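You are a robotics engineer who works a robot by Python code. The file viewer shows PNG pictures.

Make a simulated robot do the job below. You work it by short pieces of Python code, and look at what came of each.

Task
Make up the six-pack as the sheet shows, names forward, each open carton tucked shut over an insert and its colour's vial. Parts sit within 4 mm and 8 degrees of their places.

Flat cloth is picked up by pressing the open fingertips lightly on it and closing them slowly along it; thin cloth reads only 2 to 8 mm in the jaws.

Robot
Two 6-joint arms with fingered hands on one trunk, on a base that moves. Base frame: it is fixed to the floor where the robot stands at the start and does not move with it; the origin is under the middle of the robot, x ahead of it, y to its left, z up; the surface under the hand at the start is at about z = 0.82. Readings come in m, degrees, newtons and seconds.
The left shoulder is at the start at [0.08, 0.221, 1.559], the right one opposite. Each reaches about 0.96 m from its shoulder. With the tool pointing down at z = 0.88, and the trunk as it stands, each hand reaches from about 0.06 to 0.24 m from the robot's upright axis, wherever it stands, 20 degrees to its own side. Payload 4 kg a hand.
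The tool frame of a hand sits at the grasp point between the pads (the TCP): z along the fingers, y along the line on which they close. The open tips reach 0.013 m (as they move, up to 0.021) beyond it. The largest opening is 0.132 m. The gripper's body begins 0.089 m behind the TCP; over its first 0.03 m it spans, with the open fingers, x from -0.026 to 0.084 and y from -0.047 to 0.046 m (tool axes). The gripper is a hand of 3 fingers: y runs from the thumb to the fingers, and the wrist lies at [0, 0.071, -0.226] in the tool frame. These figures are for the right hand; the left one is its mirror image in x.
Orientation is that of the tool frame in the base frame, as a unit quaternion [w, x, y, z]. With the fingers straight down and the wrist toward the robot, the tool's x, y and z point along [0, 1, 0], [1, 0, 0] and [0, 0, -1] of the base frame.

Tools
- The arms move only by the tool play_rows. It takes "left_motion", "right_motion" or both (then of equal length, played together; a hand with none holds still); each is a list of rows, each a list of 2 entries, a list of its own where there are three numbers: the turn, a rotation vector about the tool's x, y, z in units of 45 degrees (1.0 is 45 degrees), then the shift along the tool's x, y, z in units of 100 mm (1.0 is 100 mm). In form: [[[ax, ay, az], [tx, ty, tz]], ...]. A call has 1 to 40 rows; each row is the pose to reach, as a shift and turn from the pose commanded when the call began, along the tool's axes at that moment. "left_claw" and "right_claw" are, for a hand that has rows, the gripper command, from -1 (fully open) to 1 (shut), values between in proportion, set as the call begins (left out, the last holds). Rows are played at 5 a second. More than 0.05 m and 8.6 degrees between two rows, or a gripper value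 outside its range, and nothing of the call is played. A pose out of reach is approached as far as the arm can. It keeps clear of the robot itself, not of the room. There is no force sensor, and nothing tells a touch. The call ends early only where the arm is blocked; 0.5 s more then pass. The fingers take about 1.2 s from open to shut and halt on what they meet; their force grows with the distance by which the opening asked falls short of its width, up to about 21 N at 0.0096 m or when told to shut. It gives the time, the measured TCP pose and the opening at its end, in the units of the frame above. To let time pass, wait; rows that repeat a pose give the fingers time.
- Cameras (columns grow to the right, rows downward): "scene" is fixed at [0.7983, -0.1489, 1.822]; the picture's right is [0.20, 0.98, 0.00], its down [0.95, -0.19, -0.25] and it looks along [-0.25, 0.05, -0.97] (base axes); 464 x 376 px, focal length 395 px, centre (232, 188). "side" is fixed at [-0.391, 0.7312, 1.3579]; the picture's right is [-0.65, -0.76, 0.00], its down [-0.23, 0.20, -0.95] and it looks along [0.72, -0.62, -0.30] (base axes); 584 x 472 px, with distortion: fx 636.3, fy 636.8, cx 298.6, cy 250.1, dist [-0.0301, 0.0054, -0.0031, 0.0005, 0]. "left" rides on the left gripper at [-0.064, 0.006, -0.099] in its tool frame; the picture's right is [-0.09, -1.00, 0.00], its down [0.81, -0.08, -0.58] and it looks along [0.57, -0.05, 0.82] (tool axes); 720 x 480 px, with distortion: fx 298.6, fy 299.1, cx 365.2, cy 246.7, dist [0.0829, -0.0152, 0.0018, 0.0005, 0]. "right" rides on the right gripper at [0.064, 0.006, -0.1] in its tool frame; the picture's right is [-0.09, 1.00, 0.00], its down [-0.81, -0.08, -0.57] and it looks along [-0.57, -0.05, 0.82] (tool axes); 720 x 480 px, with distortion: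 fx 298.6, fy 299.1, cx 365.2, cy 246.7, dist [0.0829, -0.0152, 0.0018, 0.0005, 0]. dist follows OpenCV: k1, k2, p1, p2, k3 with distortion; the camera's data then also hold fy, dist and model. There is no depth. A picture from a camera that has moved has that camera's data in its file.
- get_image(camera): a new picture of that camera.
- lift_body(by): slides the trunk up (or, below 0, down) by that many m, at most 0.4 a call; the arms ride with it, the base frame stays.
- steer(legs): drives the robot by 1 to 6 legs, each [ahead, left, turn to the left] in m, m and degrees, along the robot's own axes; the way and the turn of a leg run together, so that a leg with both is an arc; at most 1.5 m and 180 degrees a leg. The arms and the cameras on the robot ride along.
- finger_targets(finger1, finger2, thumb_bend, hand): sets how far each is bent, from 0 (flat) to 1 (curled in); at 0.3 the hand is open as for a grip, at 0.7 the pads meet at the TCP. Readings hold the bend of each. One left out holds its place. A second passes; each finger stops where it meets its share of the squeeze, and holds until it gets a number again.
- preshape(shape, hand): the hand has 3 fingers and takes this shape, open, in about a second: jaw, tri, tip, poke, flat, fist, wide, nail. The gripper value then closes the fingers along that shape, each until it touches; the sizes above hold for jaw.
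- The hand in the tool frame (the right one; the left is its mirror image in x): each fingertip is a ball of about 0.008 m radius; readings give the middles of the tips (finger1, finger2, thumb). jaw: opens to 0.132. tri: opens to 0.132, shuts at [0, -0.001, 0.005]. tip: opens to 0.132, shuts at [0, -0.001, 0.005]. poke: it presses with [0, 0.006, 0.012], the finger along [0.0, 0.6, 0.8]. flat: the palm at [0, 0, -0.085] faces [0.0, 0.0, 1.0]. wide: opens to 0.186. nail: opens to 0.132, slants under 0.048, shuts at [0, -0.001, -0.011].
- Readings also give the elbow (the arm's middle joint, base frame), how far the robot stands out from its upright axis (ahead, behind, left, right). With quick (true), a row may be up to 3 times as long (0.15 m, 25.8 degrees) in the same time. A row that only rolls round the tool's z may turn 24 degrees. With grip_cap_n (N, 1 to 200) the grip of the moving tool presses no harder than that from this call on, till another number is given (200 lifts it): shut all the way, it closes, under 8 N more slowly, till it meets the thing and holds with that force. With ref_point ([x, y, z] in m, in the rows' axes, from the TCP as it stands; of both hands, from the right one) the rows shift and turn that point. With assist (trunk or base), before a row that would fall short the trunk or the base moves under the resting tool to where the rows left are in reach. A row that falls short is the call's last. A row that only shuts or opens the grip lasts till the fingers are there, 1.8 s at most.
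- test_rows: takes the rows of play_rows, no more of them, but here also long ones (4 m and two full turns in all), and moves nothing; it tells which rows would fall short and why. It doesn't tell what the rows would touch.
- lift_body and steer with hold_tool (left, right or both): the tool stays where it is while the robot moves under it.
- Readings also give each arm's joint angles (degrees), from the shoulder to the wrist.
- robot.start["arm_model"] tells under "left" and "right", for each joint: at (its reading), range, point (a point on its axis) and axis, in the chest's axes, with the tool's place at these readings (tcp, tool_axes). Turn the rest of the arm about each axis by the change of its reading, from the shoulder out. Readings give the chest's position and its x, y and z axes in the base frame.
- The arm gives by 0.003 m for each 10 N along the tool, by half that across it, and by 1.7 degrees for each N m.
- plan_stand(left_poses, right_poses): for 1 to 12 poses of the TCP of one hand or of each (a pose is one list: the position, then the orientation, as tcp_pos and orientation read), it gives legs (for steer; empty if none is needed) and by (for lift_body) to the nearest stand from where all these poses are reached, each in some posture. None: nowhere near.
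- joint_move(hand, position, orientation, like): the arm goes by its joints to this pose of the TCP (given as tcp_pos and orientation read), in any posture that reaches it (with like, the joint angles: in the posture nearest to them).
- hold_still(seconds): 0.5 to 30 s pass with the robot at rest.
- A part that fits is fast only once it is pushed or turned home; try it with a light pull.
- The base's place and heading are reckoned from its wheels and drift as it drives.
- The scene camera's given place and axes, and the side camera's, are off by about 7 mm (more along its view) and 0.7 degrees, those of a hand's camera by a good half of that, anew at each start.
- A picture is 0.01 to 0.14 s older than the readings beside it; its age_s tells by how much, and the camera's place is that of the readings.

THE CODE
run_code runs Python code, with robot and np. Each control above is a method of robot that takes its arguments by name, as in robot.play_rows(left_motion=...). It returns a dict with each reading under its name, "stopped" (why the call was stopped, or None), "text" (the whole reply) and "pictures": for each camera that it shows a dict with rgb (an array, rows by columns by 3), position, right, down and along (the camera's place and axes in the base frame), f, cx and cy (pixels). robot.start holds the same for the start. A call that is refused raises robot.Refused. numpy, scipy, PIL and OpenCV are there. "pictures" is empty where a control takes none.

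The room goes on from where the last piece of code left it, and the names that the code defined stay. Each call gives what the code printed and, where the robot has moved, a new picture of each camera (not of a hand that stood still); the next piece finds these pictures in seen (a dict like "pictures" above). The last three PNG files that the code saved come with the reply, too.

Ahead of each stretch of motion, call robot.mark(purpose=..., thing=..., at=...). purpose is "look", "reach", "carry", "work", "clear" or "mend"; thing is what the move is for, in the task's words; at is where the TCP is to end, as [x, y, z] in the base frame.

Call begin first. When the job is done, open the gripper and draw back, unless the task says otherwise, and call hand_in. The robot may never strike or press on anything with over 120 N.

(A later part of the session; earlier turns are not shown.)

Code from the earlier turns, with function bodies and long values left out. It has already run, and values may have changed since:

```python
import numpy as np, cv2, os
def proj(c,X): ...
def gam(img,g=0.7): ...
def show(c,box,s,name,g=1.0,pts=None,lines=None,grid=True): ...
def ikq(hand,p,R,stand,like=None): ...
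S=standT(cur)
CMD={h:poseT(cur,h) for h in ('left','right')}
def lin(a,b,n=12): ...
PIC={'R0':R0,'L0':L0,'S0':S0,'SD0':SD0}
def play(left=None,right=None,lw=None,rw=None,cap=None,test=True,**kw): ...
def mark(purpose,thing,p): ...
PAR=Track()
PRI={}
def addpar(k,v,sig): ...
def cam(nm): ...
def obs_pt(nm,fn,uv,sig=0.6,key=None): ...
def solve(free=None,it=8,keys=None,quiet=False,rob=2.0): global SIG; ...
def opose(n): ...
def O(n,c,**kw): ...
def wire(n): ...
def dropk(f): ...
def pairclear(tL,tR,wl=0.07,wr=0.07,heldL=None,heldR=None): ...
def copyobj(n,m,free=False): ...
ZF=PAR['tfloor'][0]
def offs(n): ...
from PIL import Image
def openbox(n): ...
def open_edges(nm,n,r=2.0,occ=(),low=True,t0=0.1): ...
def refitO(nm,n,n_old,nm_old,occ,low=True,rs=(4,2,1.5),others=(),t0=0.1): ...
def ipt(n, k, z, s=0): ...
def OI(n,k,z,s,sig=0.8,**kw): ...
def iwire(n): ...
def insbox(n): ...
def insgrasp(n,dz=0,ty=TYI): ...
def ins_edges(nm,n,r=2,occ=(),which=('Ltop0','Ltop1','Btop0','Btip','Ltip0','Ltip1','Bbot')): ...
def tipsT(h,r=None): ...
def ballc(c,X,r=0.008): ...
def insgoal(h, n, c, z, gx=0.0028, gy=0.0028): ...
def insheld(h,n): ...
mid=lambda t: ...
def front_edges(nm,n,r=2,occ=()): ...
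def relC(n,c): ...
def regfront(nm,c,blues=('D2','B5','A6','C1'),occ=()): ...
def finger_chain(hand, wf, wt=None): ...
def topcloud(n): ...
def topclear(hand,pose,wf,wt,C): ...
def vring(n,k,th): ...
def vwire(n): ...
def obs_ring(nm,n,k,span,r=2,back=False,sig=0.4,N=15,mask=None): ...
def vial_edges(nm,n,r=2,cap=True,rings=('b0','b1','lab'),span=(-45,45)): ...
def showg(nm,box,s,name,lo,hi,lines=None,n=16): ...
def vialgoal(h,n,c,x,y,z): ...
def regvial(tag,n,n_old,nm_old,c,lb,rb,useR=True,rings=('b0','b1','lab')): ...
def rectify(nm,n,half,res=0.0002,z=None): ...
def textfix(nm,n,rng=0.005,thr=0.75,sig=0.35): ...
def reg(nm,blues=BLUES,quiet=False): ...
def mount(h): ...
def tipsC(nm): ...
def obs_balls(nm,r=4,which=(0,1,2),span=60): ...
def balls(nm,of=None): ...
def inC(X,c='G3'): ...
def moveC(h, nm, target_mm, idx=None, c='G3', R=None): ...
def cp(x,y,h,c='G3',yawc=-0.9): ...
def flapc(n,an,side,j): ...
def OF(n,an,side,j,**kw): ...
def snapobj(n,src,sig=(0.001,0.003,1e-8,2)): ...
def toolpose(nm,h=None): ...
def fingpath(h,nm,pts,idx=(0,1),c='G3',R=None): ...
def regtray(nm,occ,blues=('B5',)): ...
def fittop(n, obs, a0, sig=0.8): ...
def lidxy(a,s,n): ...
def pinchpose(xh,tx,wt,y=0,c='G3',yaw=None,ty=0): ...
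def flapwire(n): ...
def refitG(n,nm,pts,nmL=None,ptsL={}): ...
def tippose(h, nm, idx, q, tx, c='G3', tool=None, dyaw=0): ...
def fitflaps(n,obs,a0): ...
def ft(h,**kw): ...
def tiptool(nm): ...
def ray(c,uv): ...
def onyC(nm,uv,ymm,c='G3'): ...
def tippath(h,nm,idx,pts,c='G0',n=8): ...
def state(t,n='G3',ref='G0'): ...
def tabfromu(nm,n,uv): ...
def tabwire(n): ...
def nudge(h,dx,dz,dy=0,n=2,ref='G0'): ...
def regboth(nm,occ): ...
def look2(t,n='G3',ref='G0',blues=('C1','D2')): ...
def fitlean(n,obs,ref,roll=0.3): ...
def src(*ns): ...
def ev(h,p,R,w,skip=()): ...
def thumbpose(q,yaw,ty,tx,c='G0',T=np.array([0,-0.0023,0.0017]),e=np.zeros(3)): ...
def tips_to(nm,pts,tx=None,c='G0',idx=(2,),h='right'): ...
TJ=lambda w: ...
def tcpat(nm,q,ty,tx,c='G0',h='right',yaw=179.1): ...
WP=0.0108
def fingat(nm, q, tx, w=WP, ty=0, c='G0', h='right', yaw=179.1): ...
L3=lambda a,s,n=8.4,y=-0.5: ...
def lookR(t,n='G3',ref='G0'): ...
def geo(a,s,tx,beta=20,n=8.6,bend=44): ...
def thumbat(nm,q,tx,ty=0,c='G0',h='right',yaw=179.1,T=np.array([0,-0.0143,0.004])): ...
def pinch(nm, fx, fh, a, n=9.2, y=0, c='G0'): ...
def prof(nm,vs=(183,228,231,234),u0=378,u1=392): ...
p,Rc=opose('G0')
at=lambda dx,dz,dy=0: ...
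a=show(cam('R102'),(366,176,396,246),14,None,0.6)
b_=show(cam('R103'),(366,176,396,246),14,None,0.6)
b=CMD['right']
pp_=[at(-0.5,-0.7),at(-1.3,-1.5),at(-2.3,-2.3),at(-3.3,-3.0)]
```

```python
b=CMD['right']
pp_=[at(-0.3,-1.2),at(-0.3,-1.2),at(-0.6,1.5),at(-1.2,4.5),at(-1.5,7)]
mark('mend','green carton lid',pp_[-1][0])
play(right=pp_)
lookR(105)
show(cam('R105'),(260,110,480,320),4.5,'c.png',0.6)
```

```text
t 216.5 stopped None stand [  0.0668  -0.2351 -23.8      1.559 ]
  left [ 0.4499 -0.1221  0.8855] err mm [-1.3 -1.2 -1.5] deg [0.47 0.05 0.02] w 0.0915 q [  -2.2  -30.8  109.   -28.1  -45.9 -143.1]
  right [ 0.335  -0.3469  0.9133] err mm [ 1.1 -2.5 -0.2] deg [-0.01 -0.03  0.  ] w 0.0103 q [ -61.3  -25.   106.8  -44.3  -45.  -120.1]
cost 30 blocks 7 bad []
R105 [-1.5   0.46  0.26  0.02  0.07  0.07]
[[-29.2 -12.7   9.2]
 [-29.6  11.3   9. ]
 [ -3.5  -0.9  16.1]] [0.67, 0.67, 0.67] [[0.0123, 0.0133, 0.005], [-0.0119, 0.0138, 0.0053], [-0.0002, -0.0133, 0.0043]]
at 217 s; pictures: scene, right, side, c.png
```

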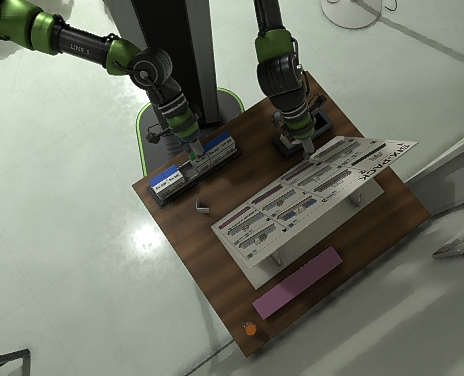

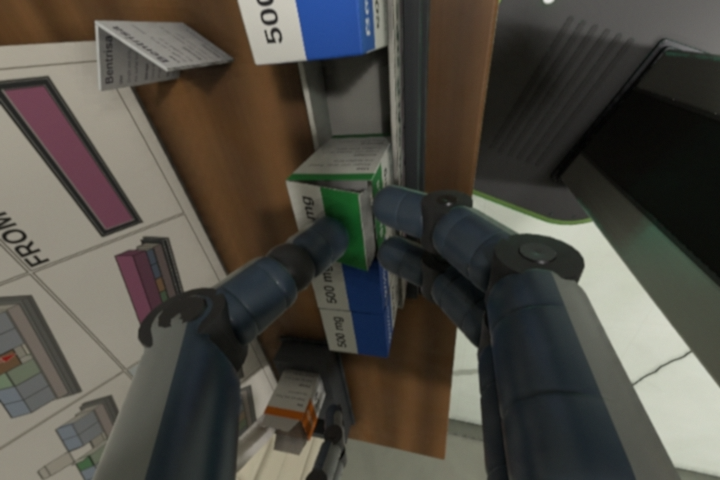

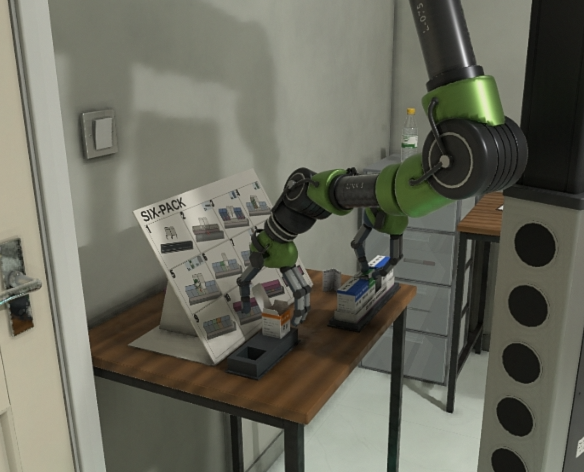

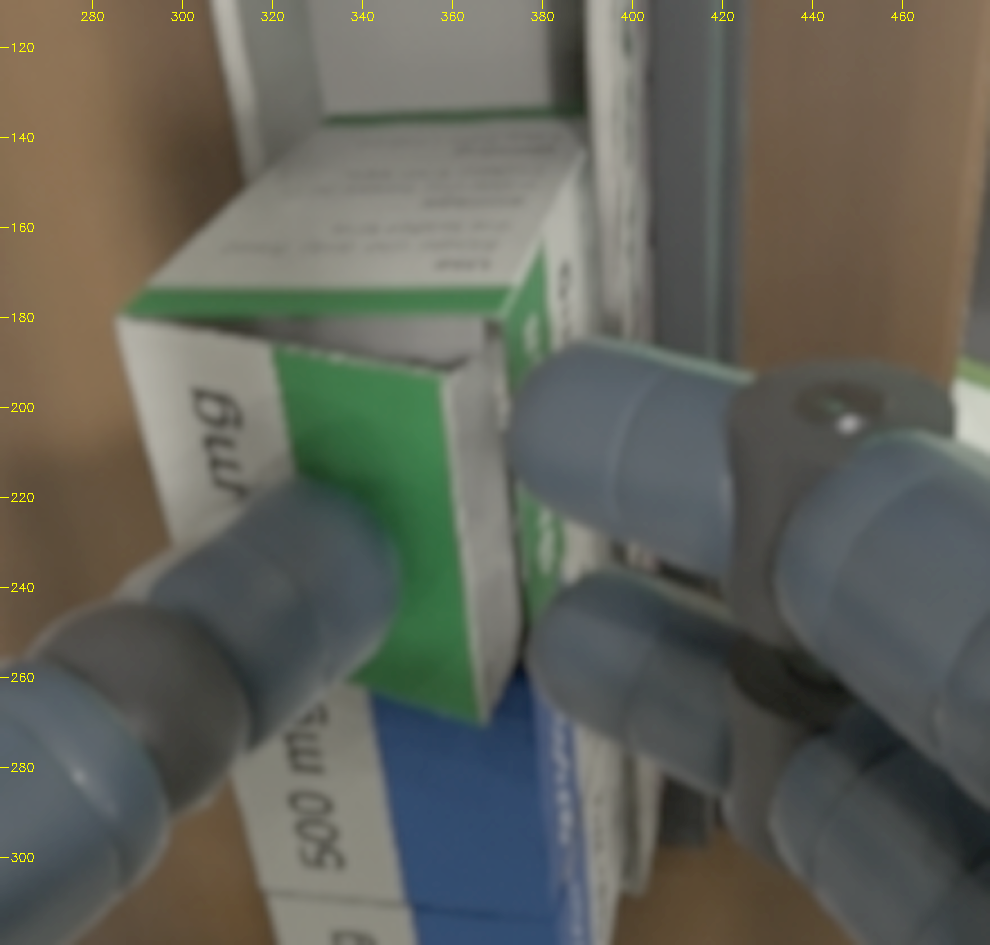

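```python
fitlean('G3',[('R105',(1,-1,1),(285.2,179.5)),('R105',(-1,-1,1),(371.8,179.5)),('R105',(1,-1,0),(332,135.3))],'G0')
fittop('G3',[('R105','c',-1,(357,193.3)),('R105','c',1,(366.3,271))],[19,99])
prof('R105',(184,200,231,250),364,380)
tabfromu('R105','G3',(373.8,231));state(105)
show(cam('R105'),(345,170,395,280),9,'a.png',0.6,lines=tabwire('G3')+wire('G3')[1:2])
show(cam('R105'),(345,170,395,280),9,'b.png',0.6)
```

```text
cost 0 blocks 3 bad []
rim centre [-0.4  0.2  0. ] foot [  0.2   0.3 -66.8] ypr [-0.7  0.1 -0.5]
cost 3 blocks 2 bad []
lid, tab [20.1 99. ] [ 0.5 30. ]
184 [-2. -2. -2. -0. -1.  0.  3. 11. 22. 32. 35. 33. 26. 20. 20. 23.] [93. 94. 90. 70. 51. 47. 49. 50. 51. 51. 50. 53. 71. 91. 88. 69.]
200 [ 0.  0.  0.  0.  0.  0. -1. -1.  0.  1.  2.  4.  5.  5.  6.  6.] [86. 85. 81. 76. 71. 68. 76. 88. 81. 61. 48. 46. 47. 49. 50. 52.]
231 [ 0. -1. -1. -1. -1. -1. -1. -0.  0.  1.  4. 10. 19. 26. 28. 24.] [98. 94. 93. 92. 91. 90. 89. 87. 82. 65. 41. 38. 47. 48. 48. 60.]
250 [20.  9.  3. -0. -1. -1. -1. -1. -1. -2. -1. -1.  1.  2.  3.  5.] [73. 86. 78. 70. 70. 70. 69. 69. 69. 67. 55. 33. 14. 19. 31. 37.]
tab 98.5 dir -78.37682716785442
tips [[-28.8, -12.9, 9.4], [-29.1, 11.1, 9.2], [-3.0, -1.1, 16.1]] [[-29.2, -12.7, 9.2], [-29.6, 11.3, 9.0], [-3.5, -0.9, 16.1]]
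crease [-16.2  -0.   12.9] [-16.6   0.2  12.8] tip [-18.4   0.    2.1] [-18.8   0.2   2. ]
thumb s,n 26.1 7.6
ball-crease D 13.3 tab dir from tangent -54.3
at 217 s; pictures: a.png, b.png
```

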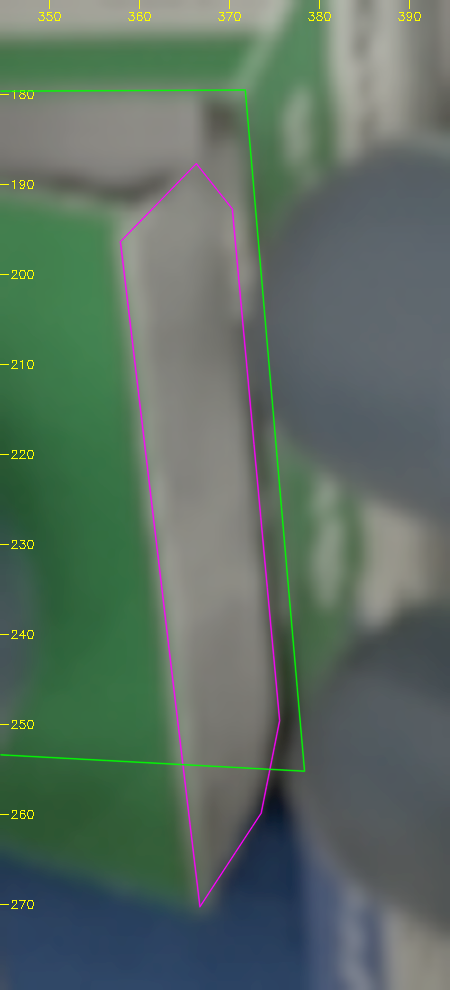

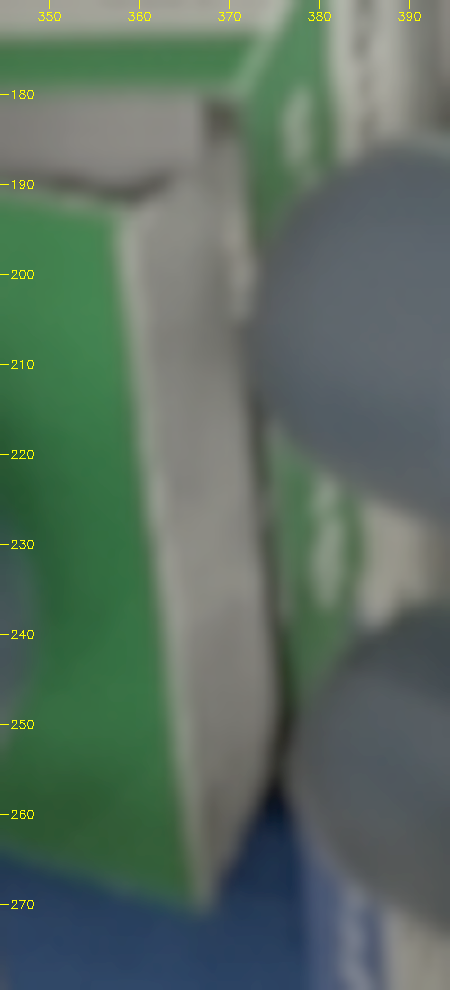

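```python
import itertools
TL,TR,BL,BR=[PAR[k] for k in ('shTL','shTR','shBL','shBR')]
Wd,Hd=1680,1220
U,V=np.meshgrid(np.linspace(0,1,Wd),np.linspace(0,1,Hd))
X=((TL*(1-U[...,None])+TR*U[...,None])*(1-V[...,None])+(BL*(1-U[...,None])+BR*U[...,None])*V[...,None])
def score(nm,uv):
    c=cam(nm);P_=X[int(uv[1]*(Hd-1)),int(uv[0]*(Wd-1))];d=P_-c['position']
    if d@c['along']<0.05: return 0
    q=proj(c,[P_,P_+(TR-TL)/420,P_+(BL-TL)/305])
    if not(20<q[0,0]<c['rgb'].shape[1]-20 and 20<q[0,1]<c['rgb'].shape[0]-20): return 0
    if d@c['along']/np.linalg.norm(d)<0.55: return 0
    return np.linalg.svd(q[1:]-q[0])[1].min()
def flat(nm,box):
    x0,y0,x1,y1=[int(b*s) for b,s in zip(box,(Wd,Hd,Wd,Hd))];P_=X[y0:y1,x0:x1];uv=proj(cam(nm),P_.reshape(-1,3)).reshape(P_.shape[:2]+(2,)).astype(np.float32)
    return gam(cv2.remap(cam(nm)['rgb'],uv[...,0],uv[...,1],cv2.INTER_CUBIC),0.75)
for nm_,uv in (('6',(0.375,0.55)),('9',(0.125,0.85))):
    sc=sorted([(round(score(n,uv),2),n) for n in PIC],reverse=True)[:14];print(nm_,sc)
Image.fromarray(flat('SD0',(0,0,1,1))).resize((1120,813)).save('a.png')
```

```text
6 [(np.float64(1.25), 'R50'), (np.float64(1.25), 'R49'), (np.float64(1.13), 'R48'), (np.float64(1.11), 'R47'), (np.float64(0.9), 'R104'), (np.float64(0.89), 'R103'), (np.float64(0.89), 'R102'), (np.float64(0.88), 'R105'), (np.float64(0.88), 'R101'), (np.float64(0.88), 'R100'), (np.float64(0.87), 'R72'), (np.float64(0.86), 'R74'), (np.float64(0.86), 'R73'), (np.float64(0.86), 'R67')]
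9 [(np.float64(2.62), 'R37'), (np.float64(2.62), 'R36'), (np.float64(2.53), 'L82'), (np.float64(2.38), 'R35'), (np.float64(2.04), 'R38'), (np.float64(1.04), 'R50'), (np.float64(1.04), 'R49'), (np.float64(0.95), 'R48'), (np.float64(0.94), 'R47'), (np.float64(0.52), 'R65'), (np.float64(0.51), 'R96'), (np.float64(0.5), 'R81'), (np.float64(0.5), 'R75'), (np.float64(0.5), 'R105')]
at 217 s; pictures: a.png
```

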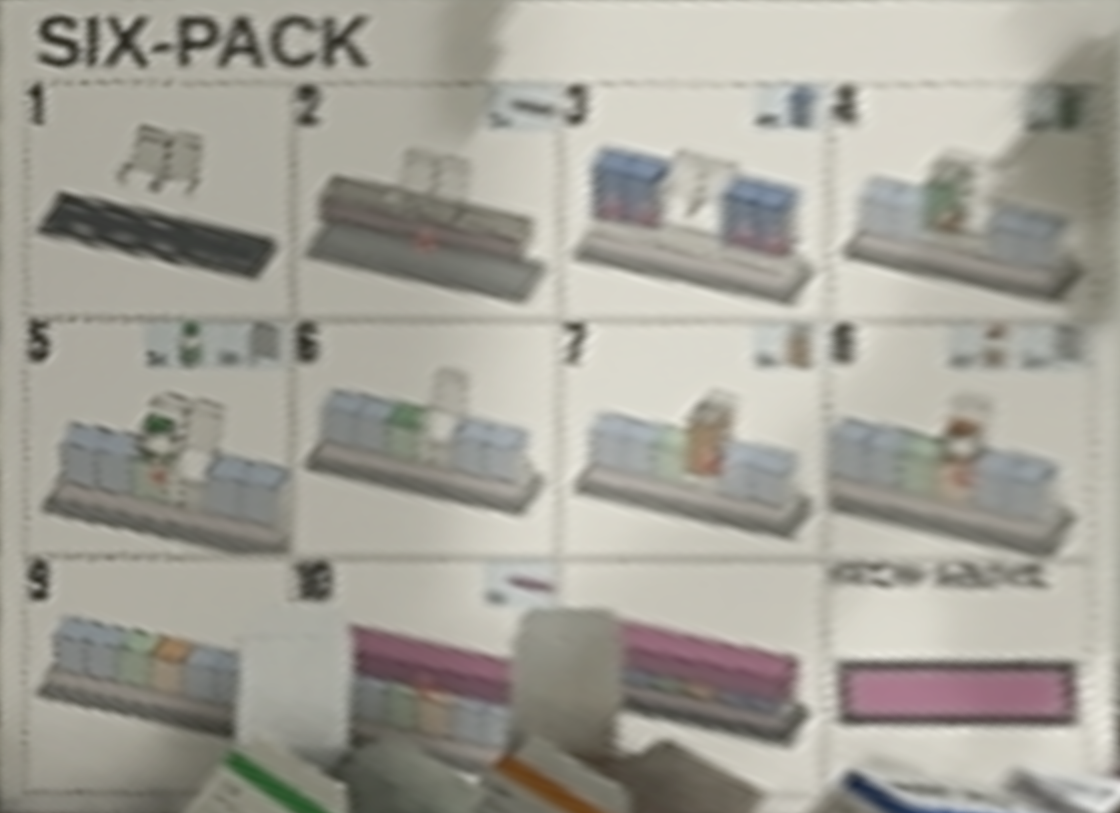

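```python
def tile(ims,n):
    h=max(i.shape[0] for i in ims);w=max(i.shape[1] for i in ims);R_=-(-len(ims)//n);out=np.zeros((h*R_,w*n,3),np.uint8)
    for k,i in enumerate(ims): out[(k//n)*h:(k//n)*h+i.shape[0],(k%n)*w:(k%n)*w+i.shape[1]]=i
    return out
Image.fromarray(tile([flat(n,(0.25,0.38,0.52,0.70)) for n in ('R50','R47','R104','R100','R72','R74')],3)).save('a.png')
Image.fromarray(tile([flat(n,(0.0,0.66,0.52,1.0)) for n in ('R37','L82','R38')],1)).save('b.png')
Image.fromarray(tile([flat(n,(0.45,0.66,1.0,1.0)) for n in ('R50','R57','R83')],1)).save('c.png')
```

```text
at 217 s; pictures: a.png, b.png, c.png
```

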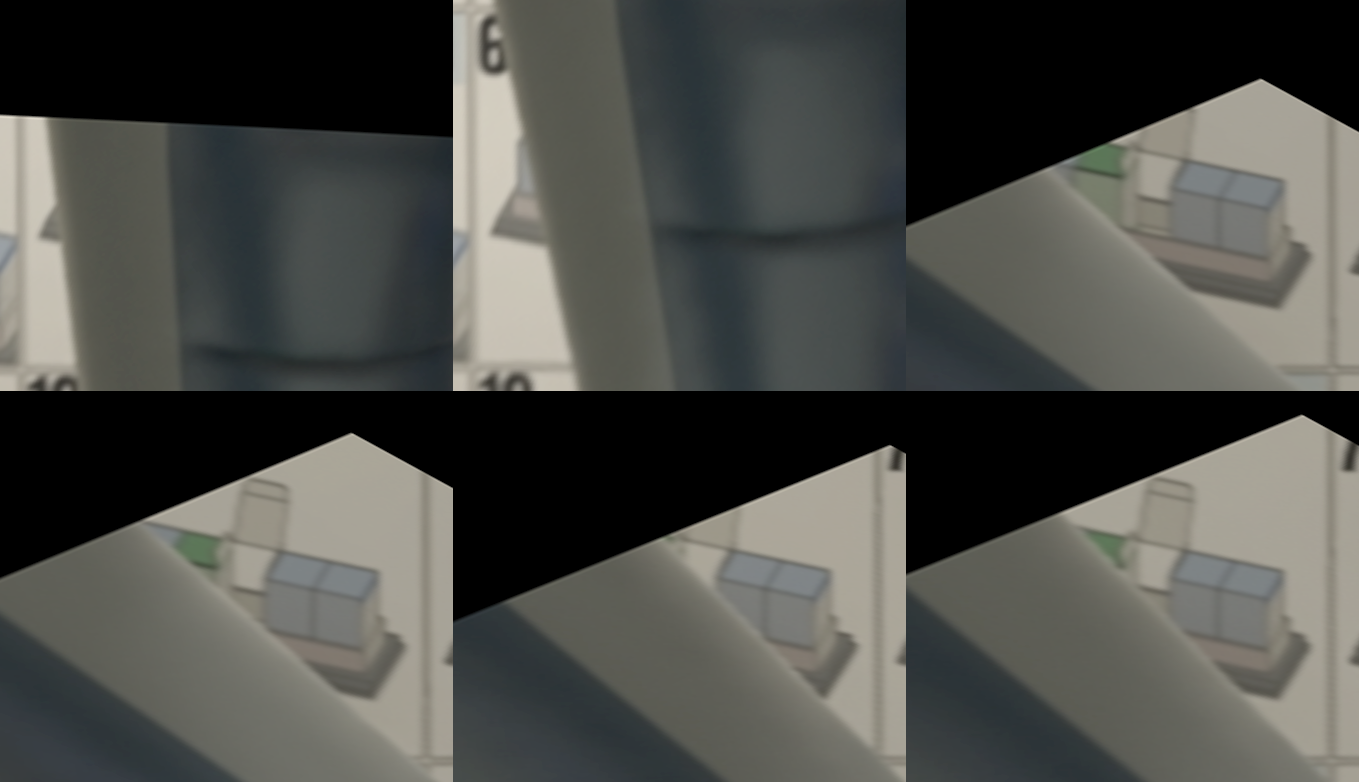

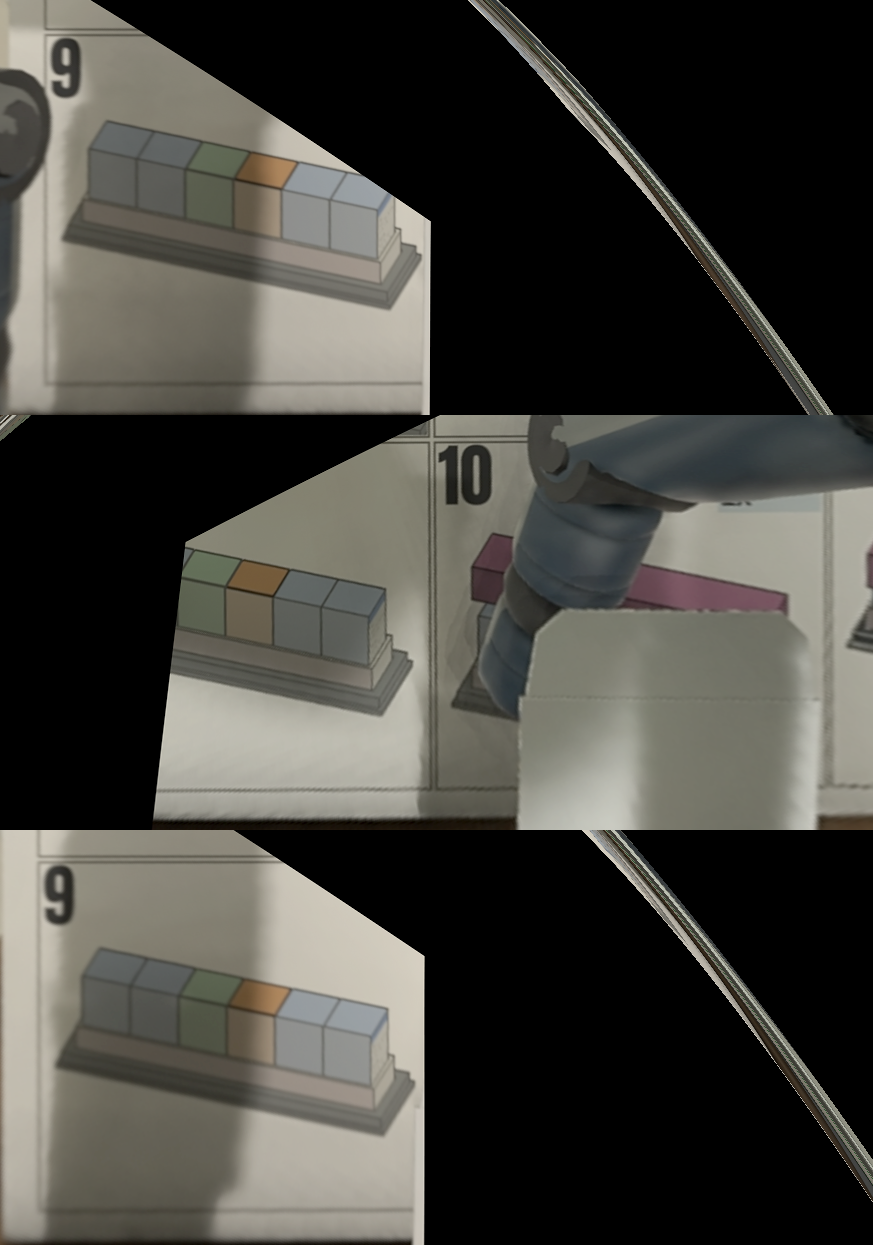

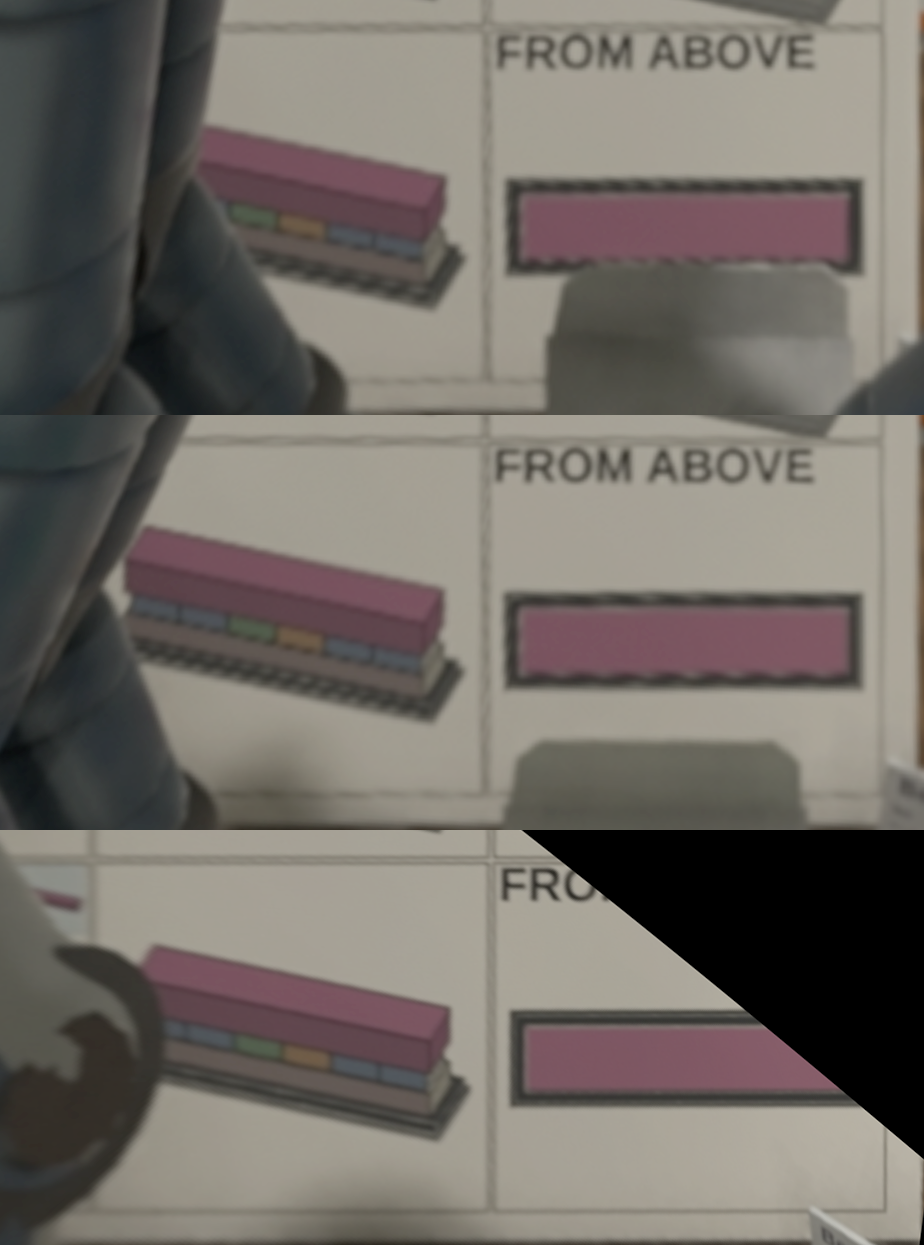

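```python
print(PAR['d_vial'],[k for k in PAR if 'vial' in k or k.startswith('v')])
ims=[]
for nm,box in (('R56',(600,70,720,200)),('R57',(300,140,420,260)),('R61',(450,120,570,240)),('R66',(330,140,450,260)),('R94',(325,140,435,250)),('R95',(300,135,410,245))):
    ims.append(show(cam(nm),(box[0],box[1],box[0]+115,box[1]+115),4,None,0.45))
Image.fromarray(tile(ims,3)).save('a.png')
ims=[]
for nm,box in (('R57',(300,140,420,260)),('R58',(300,140,420,260)),('R64',(380,140,450,260)),('R44',(0,0,0,0)),('L56',(315,105,0,0)),('L57',(340,300,0,0))):
    ims.append(show(cam(nm),(box[0],box[1],box[0]+115,box[1]+115),4,None,0.45,lines=vwire('VG')))
Image.fromarray(tile(ims,3)).save('b.png')
```

```text
[0.0146 0.0113 0.0584] ['d_vial', 'vb']
at 217 s; pictures: a.png, b.png
```

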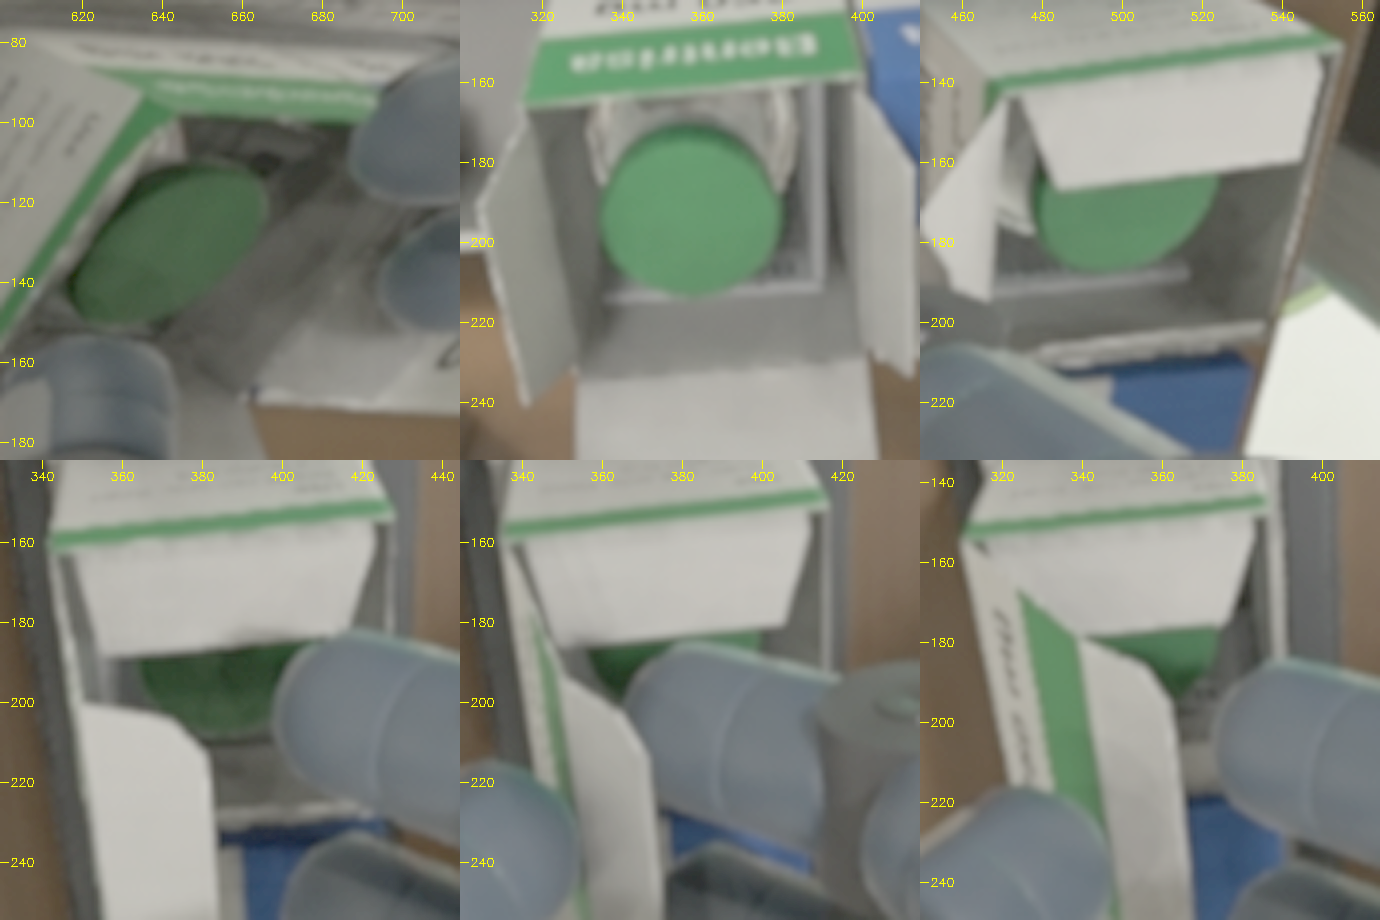

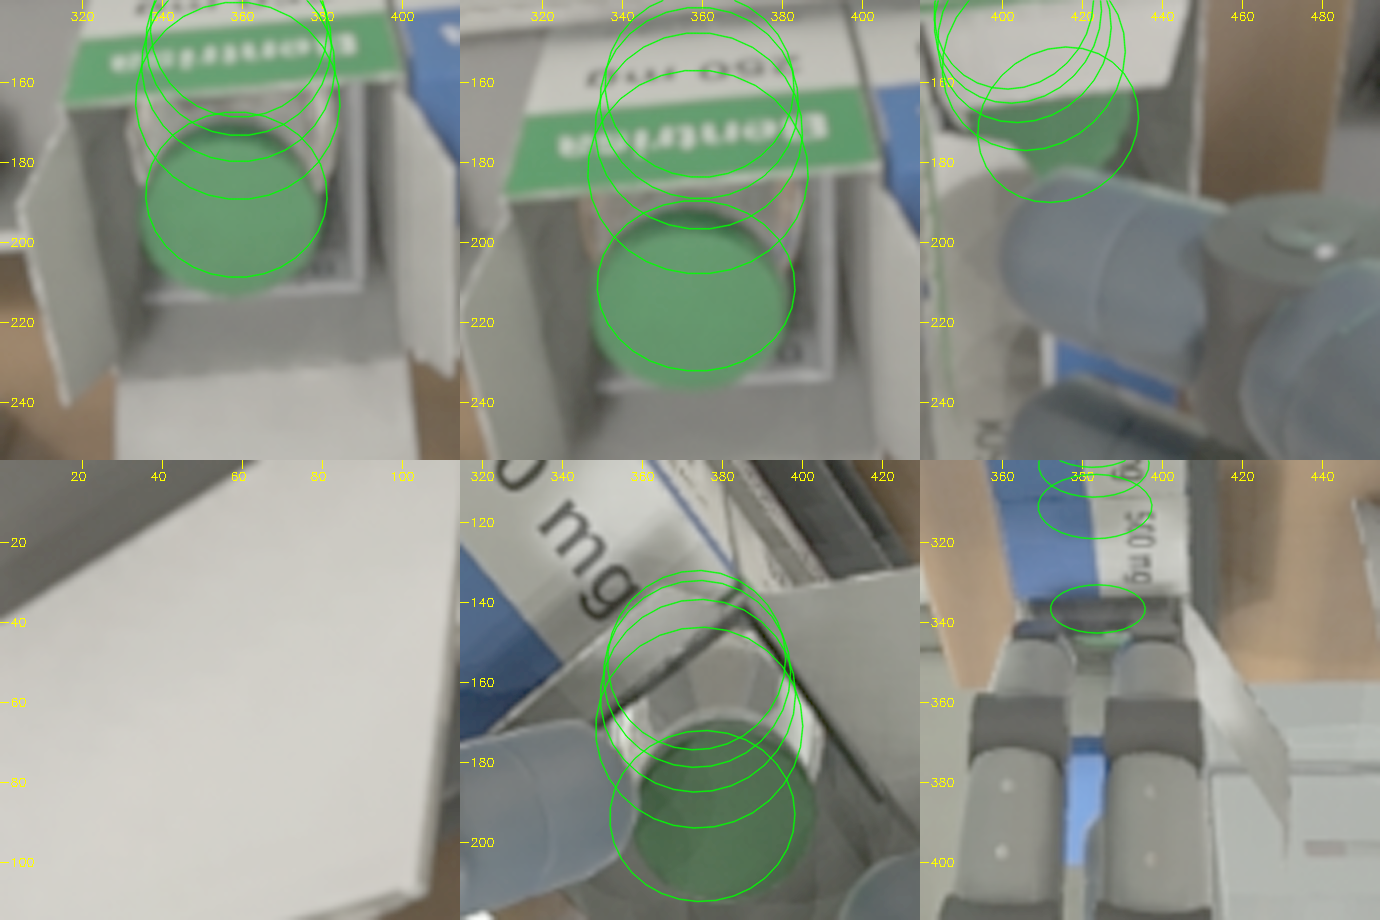

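```python
show(cam('L82'),(440,190,550,360),6.5,'a.png',0.7)
show(cam('L82'),(300,135,430,300),6.5,'b.png',0.7)
Image.fromarray(tile([show(cam('R94'),(335,180,395,290),7,None,0.5),show(cam('R95'),(325,165,385,275),7,None,0.5),show(cam('R96'),(335,180,395,290),7,None,0.5)],3)).save('c.png')
```

```text
at 217 s; pictures: a.png, b.png, c.png
```

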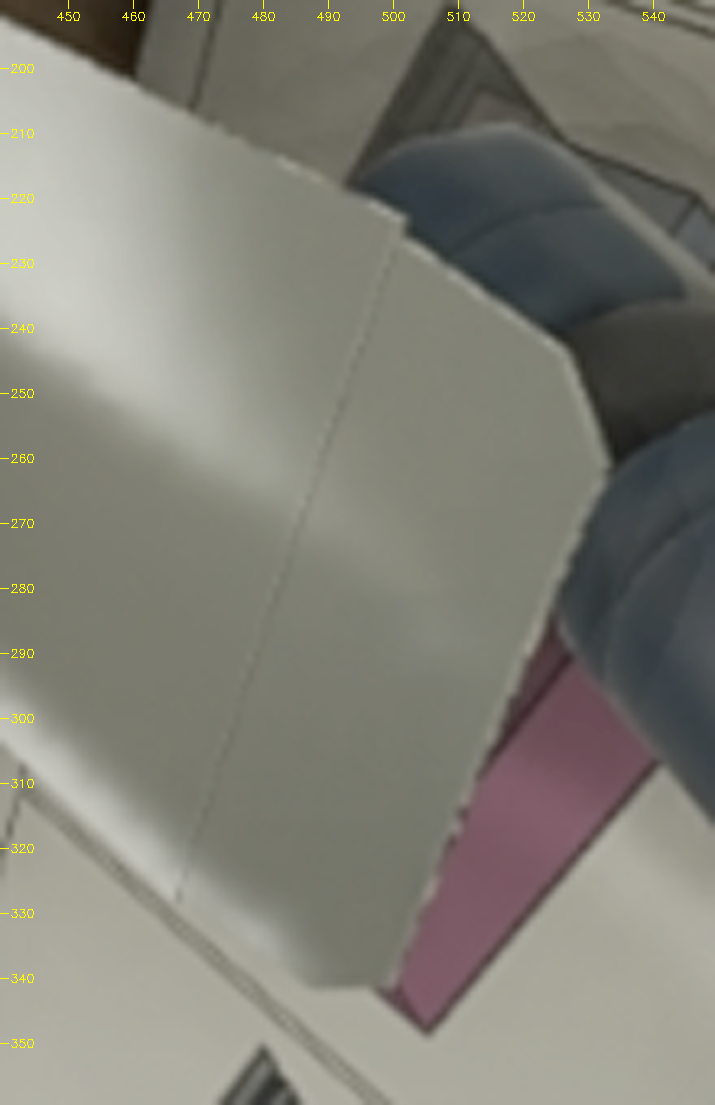

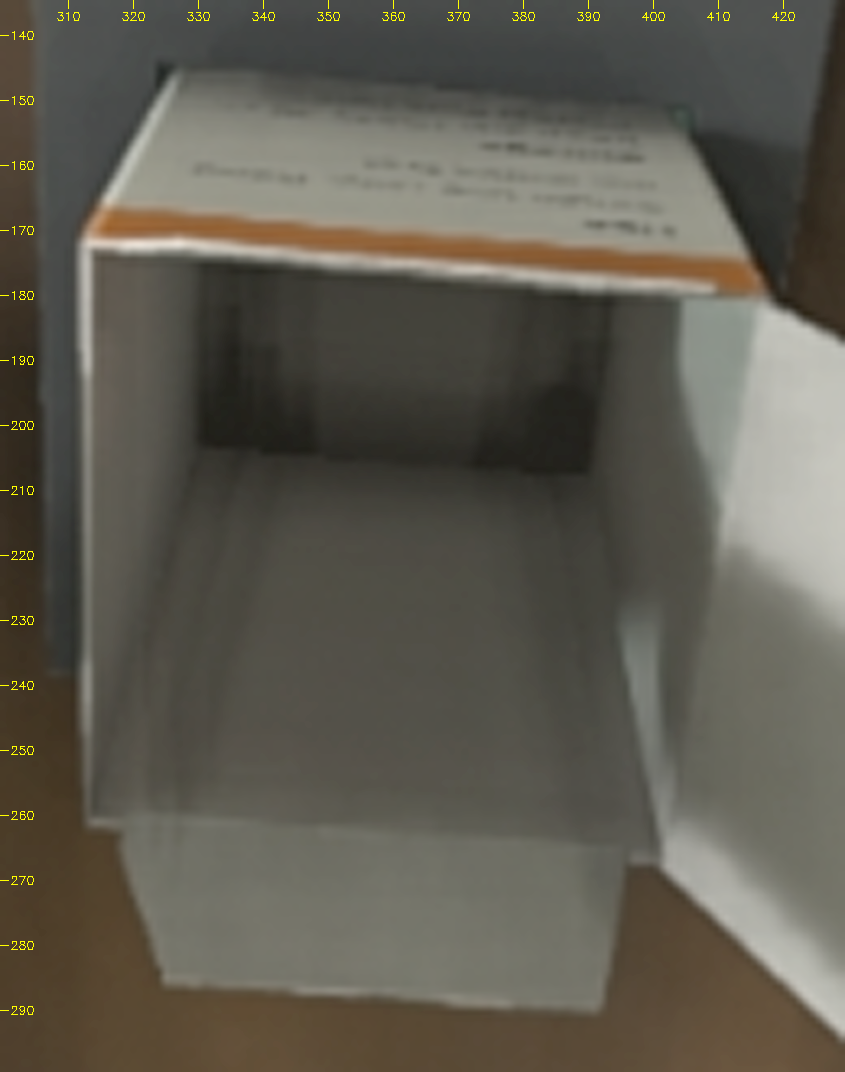

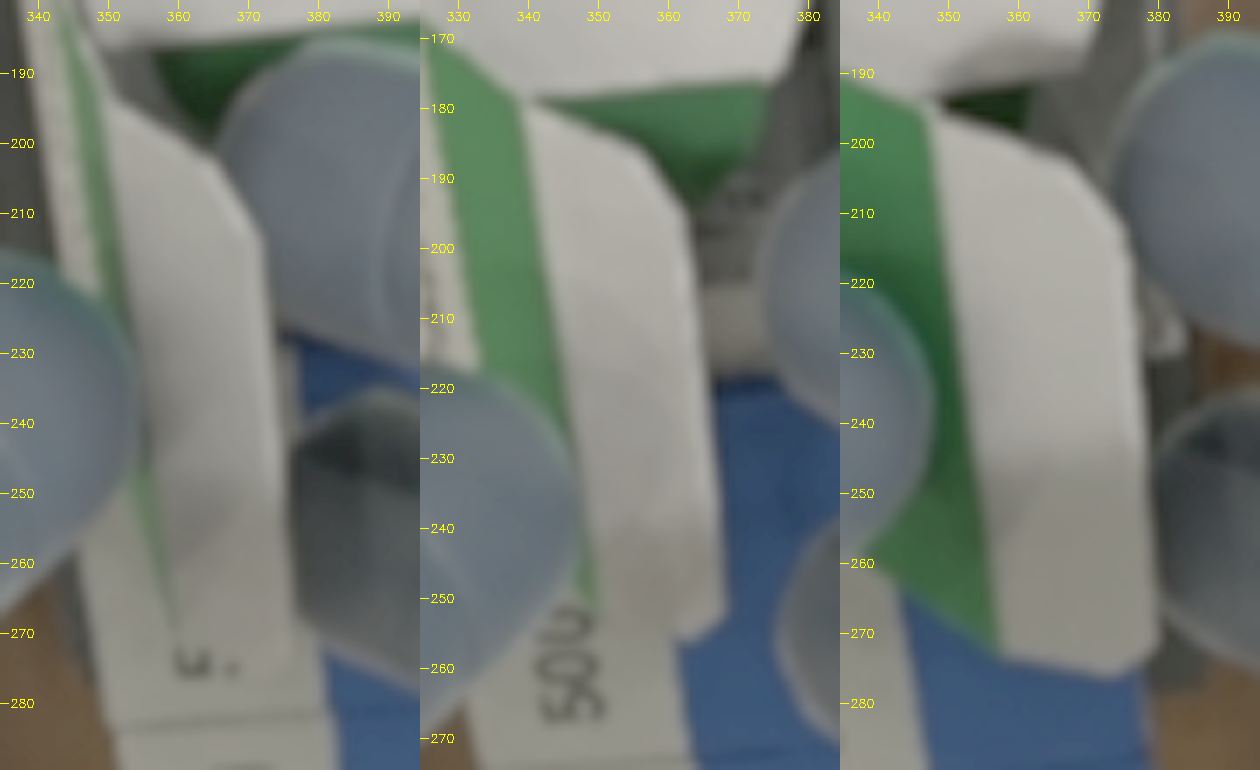

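```python
addpar('tabg',[0.0374,0.0115,0.0085,0.0175,0.0138,0.0185],[0.001,0.002,0.002,0.001,0.002,0.0005])
def tp2(n,part,s):
    Lg,L,sk,wk,wt,wl=PAR['tabg'];a=np.radians(PAR['a_'+n][0]);b=np.radians(PAR['a_'+n][0]-PAR['a_'+n][1]);p,R=opose(n)
    d,y={'c':(0,wl),'k':(sk,wk),'t':(L,wt)}[part]
    return p+R@np.array([0.01895-Lg*np.cos(a)-d*np.cos(b),s*y,0.0668+Lg*np.sin(a)+d*np.sin(b)])
FR={'L82':('Or',{(-1,1,1):(312,170.5),(1,1,1):(418,179.8),(-1,-1,1):(312.3,261.8),(1,-1,1):(401.5,268.3)},{('c',1):(502,223),('c',-1):(466,330),('k',1):(527,243),('t',1):(533.3,261),('k',-1):(488.5,341.3),('t',-1):(499.5,341.3)},[117,0]),
'R74':('G0',{(1,-1,1):(344.5,174),(-1,-1,1):(438.5,171),(1,-1,0):(365.5,131)},{('c',-1):(393.5,208),('c',1):(396.5,291.5),('t',-1):(428,219),('k',-1):(418.5,210.3),('k',1):(418,287)},[53,56]),
'R83':('G0',{(1,-1,1):(315,158),(-1,-1,1):(401.7,151.5),(1,-1,0):(333,102.5)},{('c',-1):(376,187),('c',1):(382.5,256),('t',-1):(391.3,184),('k',-1):(387,180),('t',1):(394,235)},[43,101]),
'R92':('G0',{(1,-1,1):(349.3,176),(-1,-1,1):(444.3,167.5),(1,-1,0):(353.5,133)},{('c',-1):(405.5,212),('c',1):(407.5,298.5),('k',-1):(421.5,206.5),('t',-1):(426.5,212.5)},[60,100]),
'R93':('G0',{(1,-1,1):(348.5,176.5),(-1,-1,1):(444.3,167.7),(1,-1,0):(353.5,133)},{('c',-1):(379.5,219.5),('c',1):(385.5,305.5),('k',-1):(402,215.8),('t',-1):(409,223)},[73,95]),
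'R94':('G0',{(1,-1,1):(335,159),(-1,-1,1):(416.8,150.8),(1,-1,0):(339.3,125)},{('c',-1):(350,193),('k',-1):(365.5,202.5),('t',-1):(372,213.5)},[79,28]),
'R95':('G0',{(1,-1,1):(309.8,154.3),(-1,-1,1):(386.7,146.8),(1,-1,0):(324.3,122.6)},{('c',-1):(338.5,178.3),('c',1):(350,253.5),('k',-1):(356,185.3),('t',-1):(362.3,195),('t',1):(368,252.5),('k',1):(363,256.5)},[64,26]),
'R96':('G0',{(1,-1,1):(293.8,171.3),(-1,-1,1):(378.3,158.3),(1,-1,0):(295,135)},{('c',-1):(346.5,194),('c',1):(357.5,273),('k',-1):(367.5,202),('t',-1):(375.3,213),('t',1):(380,273),('k',1):(374.5,276.5)},[59,18]),
'R98':('G0',{(1,-1,1):(318.7,178.5),(-1,-1,1):(412,176),(1,-1,0):(353.5,133)},{('c',-1):(376.5,207.5),('c',1):(383.5,291.5),('k',-1):(400,217.5),('t',-1):(408.5,229),('t',1):(409.3,292.5),('k',1):(402,297)},[42,18]),
'R99':('G0',{(1,-1,1):(254.5,180.7),(-1,-1,1):(344.3,168.7),(1,-1,0):(272.7,138.6)},{('c',-1):(338.3,184.3),('c',1):(349.7,260),('k',-1):(360.5,185.5),('t',-1):(367.5,193),('t',1):(374,249),('k',1):(368,256.5)},[24,18])}
keys=[];free=['tabg']
for nm,(ref,cs,tp,a0) in FR.items():
    n='f'+nm;copyobj(n,ref);PRI['o_'+n][1][:]=[0.0012,0.003,0.0007,1.5,0.3,4] if ref=='G0' else [0.003,0.003,0.001,3,0.3,0.3];addpar('a_'+n,a0+[0,0],30);free+=['o_'+n,'a_'+n]
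    for c,uv in cs.items(): O(n,c,**{nm:uv});keys.append((nm,n,c))
    for (part,s),uv in tp.items(): k=(nm,n,part,s);keys.append(k);obs_pt(nm,lambda n=n,part=part,s=s:tp2(n,part,s),uv,0.8,key=k)
solve(free=free,keys=lambda k:k in keys,it=12)
print((PAR['tabg']*1000).round(2),(SIG['tabg']*1000).round(2))
for nm in FR: print(nm,PAR['a_f'+nm][:2].round(1),SIG['a_f'+nm][:2].round(1),'lean',PAR['o_f'+nm][5].round(1),'tip',inC((tp2('f'+nm,'t',1)+tp2('f'+nm,'t',-1))/2,'f'+nm),'ball',inC(tipsC(nm)[:2].mean(0),'f'+nm))
dropk(lambda k:k in keys)
```

```text
cost 44 blocks 82 bad [(('L82', 'fL82', 'c', -1), array([ 0.3, -3.1]))]
[37.55 11.26  8.33 17.18 13.69 18.76] [0.16 0.13 0.12 0.1  0.1  0.09]
L82 [117.6  -0.3] [0.6 2. ] lean 0.0 tip [41.6  0.  43.3] ball [-43.8  -3.2 -13.6]
R74 [54.2 61.3] [0.7 2.7] lean -4.2 tip [-14.2   0.   29.1] ball [-27.5  -0.8  13. ]
R83 [ 43.1 102.6] [0.7 1.6] lean -0.2 tip [-14.2  -0.   16. ] ball [-26.1  -0.2  29.3]
R92 [ 60.2 104.3] [0.7 1.7] lean -0.1 tip [-7.8  0.  24.7] ball [-7.9  0.6 12.8]
R93 [ 73.5 102. ] [0.7 2.1] lean 0.1 tip [-1.6 -0.  30.6] ball [ 4.5  0.5 12.8]
R94 [79.6 29.7] [0.8 2.9] lean -2.0 tip [ 4.9 -0.  45.6] ball [-0.9  0.3 36.2]
R95 [64.  26.7] [0.8 2.6] lean -0.1 tip [-6.5 -0.  40.6] ball [-18.2   1.   45.2]
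R96 [59.8 16.9] [0.9 2.7] lean -4.7 tip [-8.2  0.  40.1] ball [-16.8  -0.2  33.7]
R98 [41.7 17.9] [0.6 2.2] lean -0.1 tip [-19.4   0.   29.5] ball [-12.4   0.5   8.5]
R99 [23.7 18.5] [0.9 3.7] lean -0.2 tip [-26.6  -0.   16.1] ball [-35.    0.7  24.1]
at 217 s; pictures: none, as the robot has not moved
```

```python
copyobj('G0','G3');PAR['o_G0'][2]=PAR['o_T'][2]+ZF;PAR['o_G0'][4:]=0;PAR['o_G0'][3]=-0.9;PAR['o_G0'][0]+=0.0001
g=[fingat('R105',q,tx,w=0.032) for q,tx in (((-39,0,8),13.5),((-36,0,9),15),((-31,0,9.7),17),((-26,0,9.8),18),((-22.3,0,9.7),18))]
print(ikq('right',*g[-1],S).round(0),pairclear([CMD['left']],g[-1:],0.092,0.032))
mark('mend','green carton tab',g[-1][0])
play(right=g,rw=0.032,cap=3)
g2=fingat('R105',(-12,0,11.4),18)
play(right=lin(CMD['right'],g2,3)[1:],rw=WP,cap=3)
lookR(106)
show(cam('R106'),(290,110,510,320),4.5,'c.png',0.6)
```

```text
[ -62.  -26.  106.  -52.  -43. -114.] [0.136]
t 217.9 stopped None stand [  0.0668  -0.2351 -23.8      1.559 ]
  left [ 0.45   -0.1221  0.8854] err mm [-1.2 -1.2 -1.6] deg [0.47 0.05 0.02] w 0.0915 q [  -2.2  -30.8  109.   -28.1  -45.9 -143.1]
  right [ 0.3516 -0.3448  0.9173] err mm [ 1.1 -1.3 -1.1] deg [-0.12 -0.16 -0.04] w 0.0312 q [ -61.9  -24.7  105.3  -52.2  -42.3 -113.5]
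t 223.5 stopped None stand [  0.0668  -0.2351 -23.8      1.559 ]
  left [ 0.4498 -0.1221  0.8855] err mm [-1.4 -1.2 -1.5] deg [0.47 0.05 0.02] w 0.0915 q [  -2.2  -30.8  109.   -28.1  -45.8 -143.1]
  right [ 0.3504 -0.3445  0.9154] err mm [-0.3 -1.  -1.4] deg [-0.12 -0.16 -0.04] w 0.0255 q [ -61.9  -24.6  105.1  -52.4  -42.3 -113.2]
cost 31 blocks 6 bad []
R106 [-0.21  0.14 -0.05  0.03  0.04  0.01]
[[-18.7 -11.2   9.2]
 [-20.   12.8   8.7]
 [ 17.9   0.7  22.1]] [0.63, 0.63, 0.63] [[0.0123, 0.0189, 0.0054], [-0.0117, 0.0204, 0.0048], [-0.0009, -0.0199, 0.0032]]
at 224 s; pictures: scene, right, side, c.png
```

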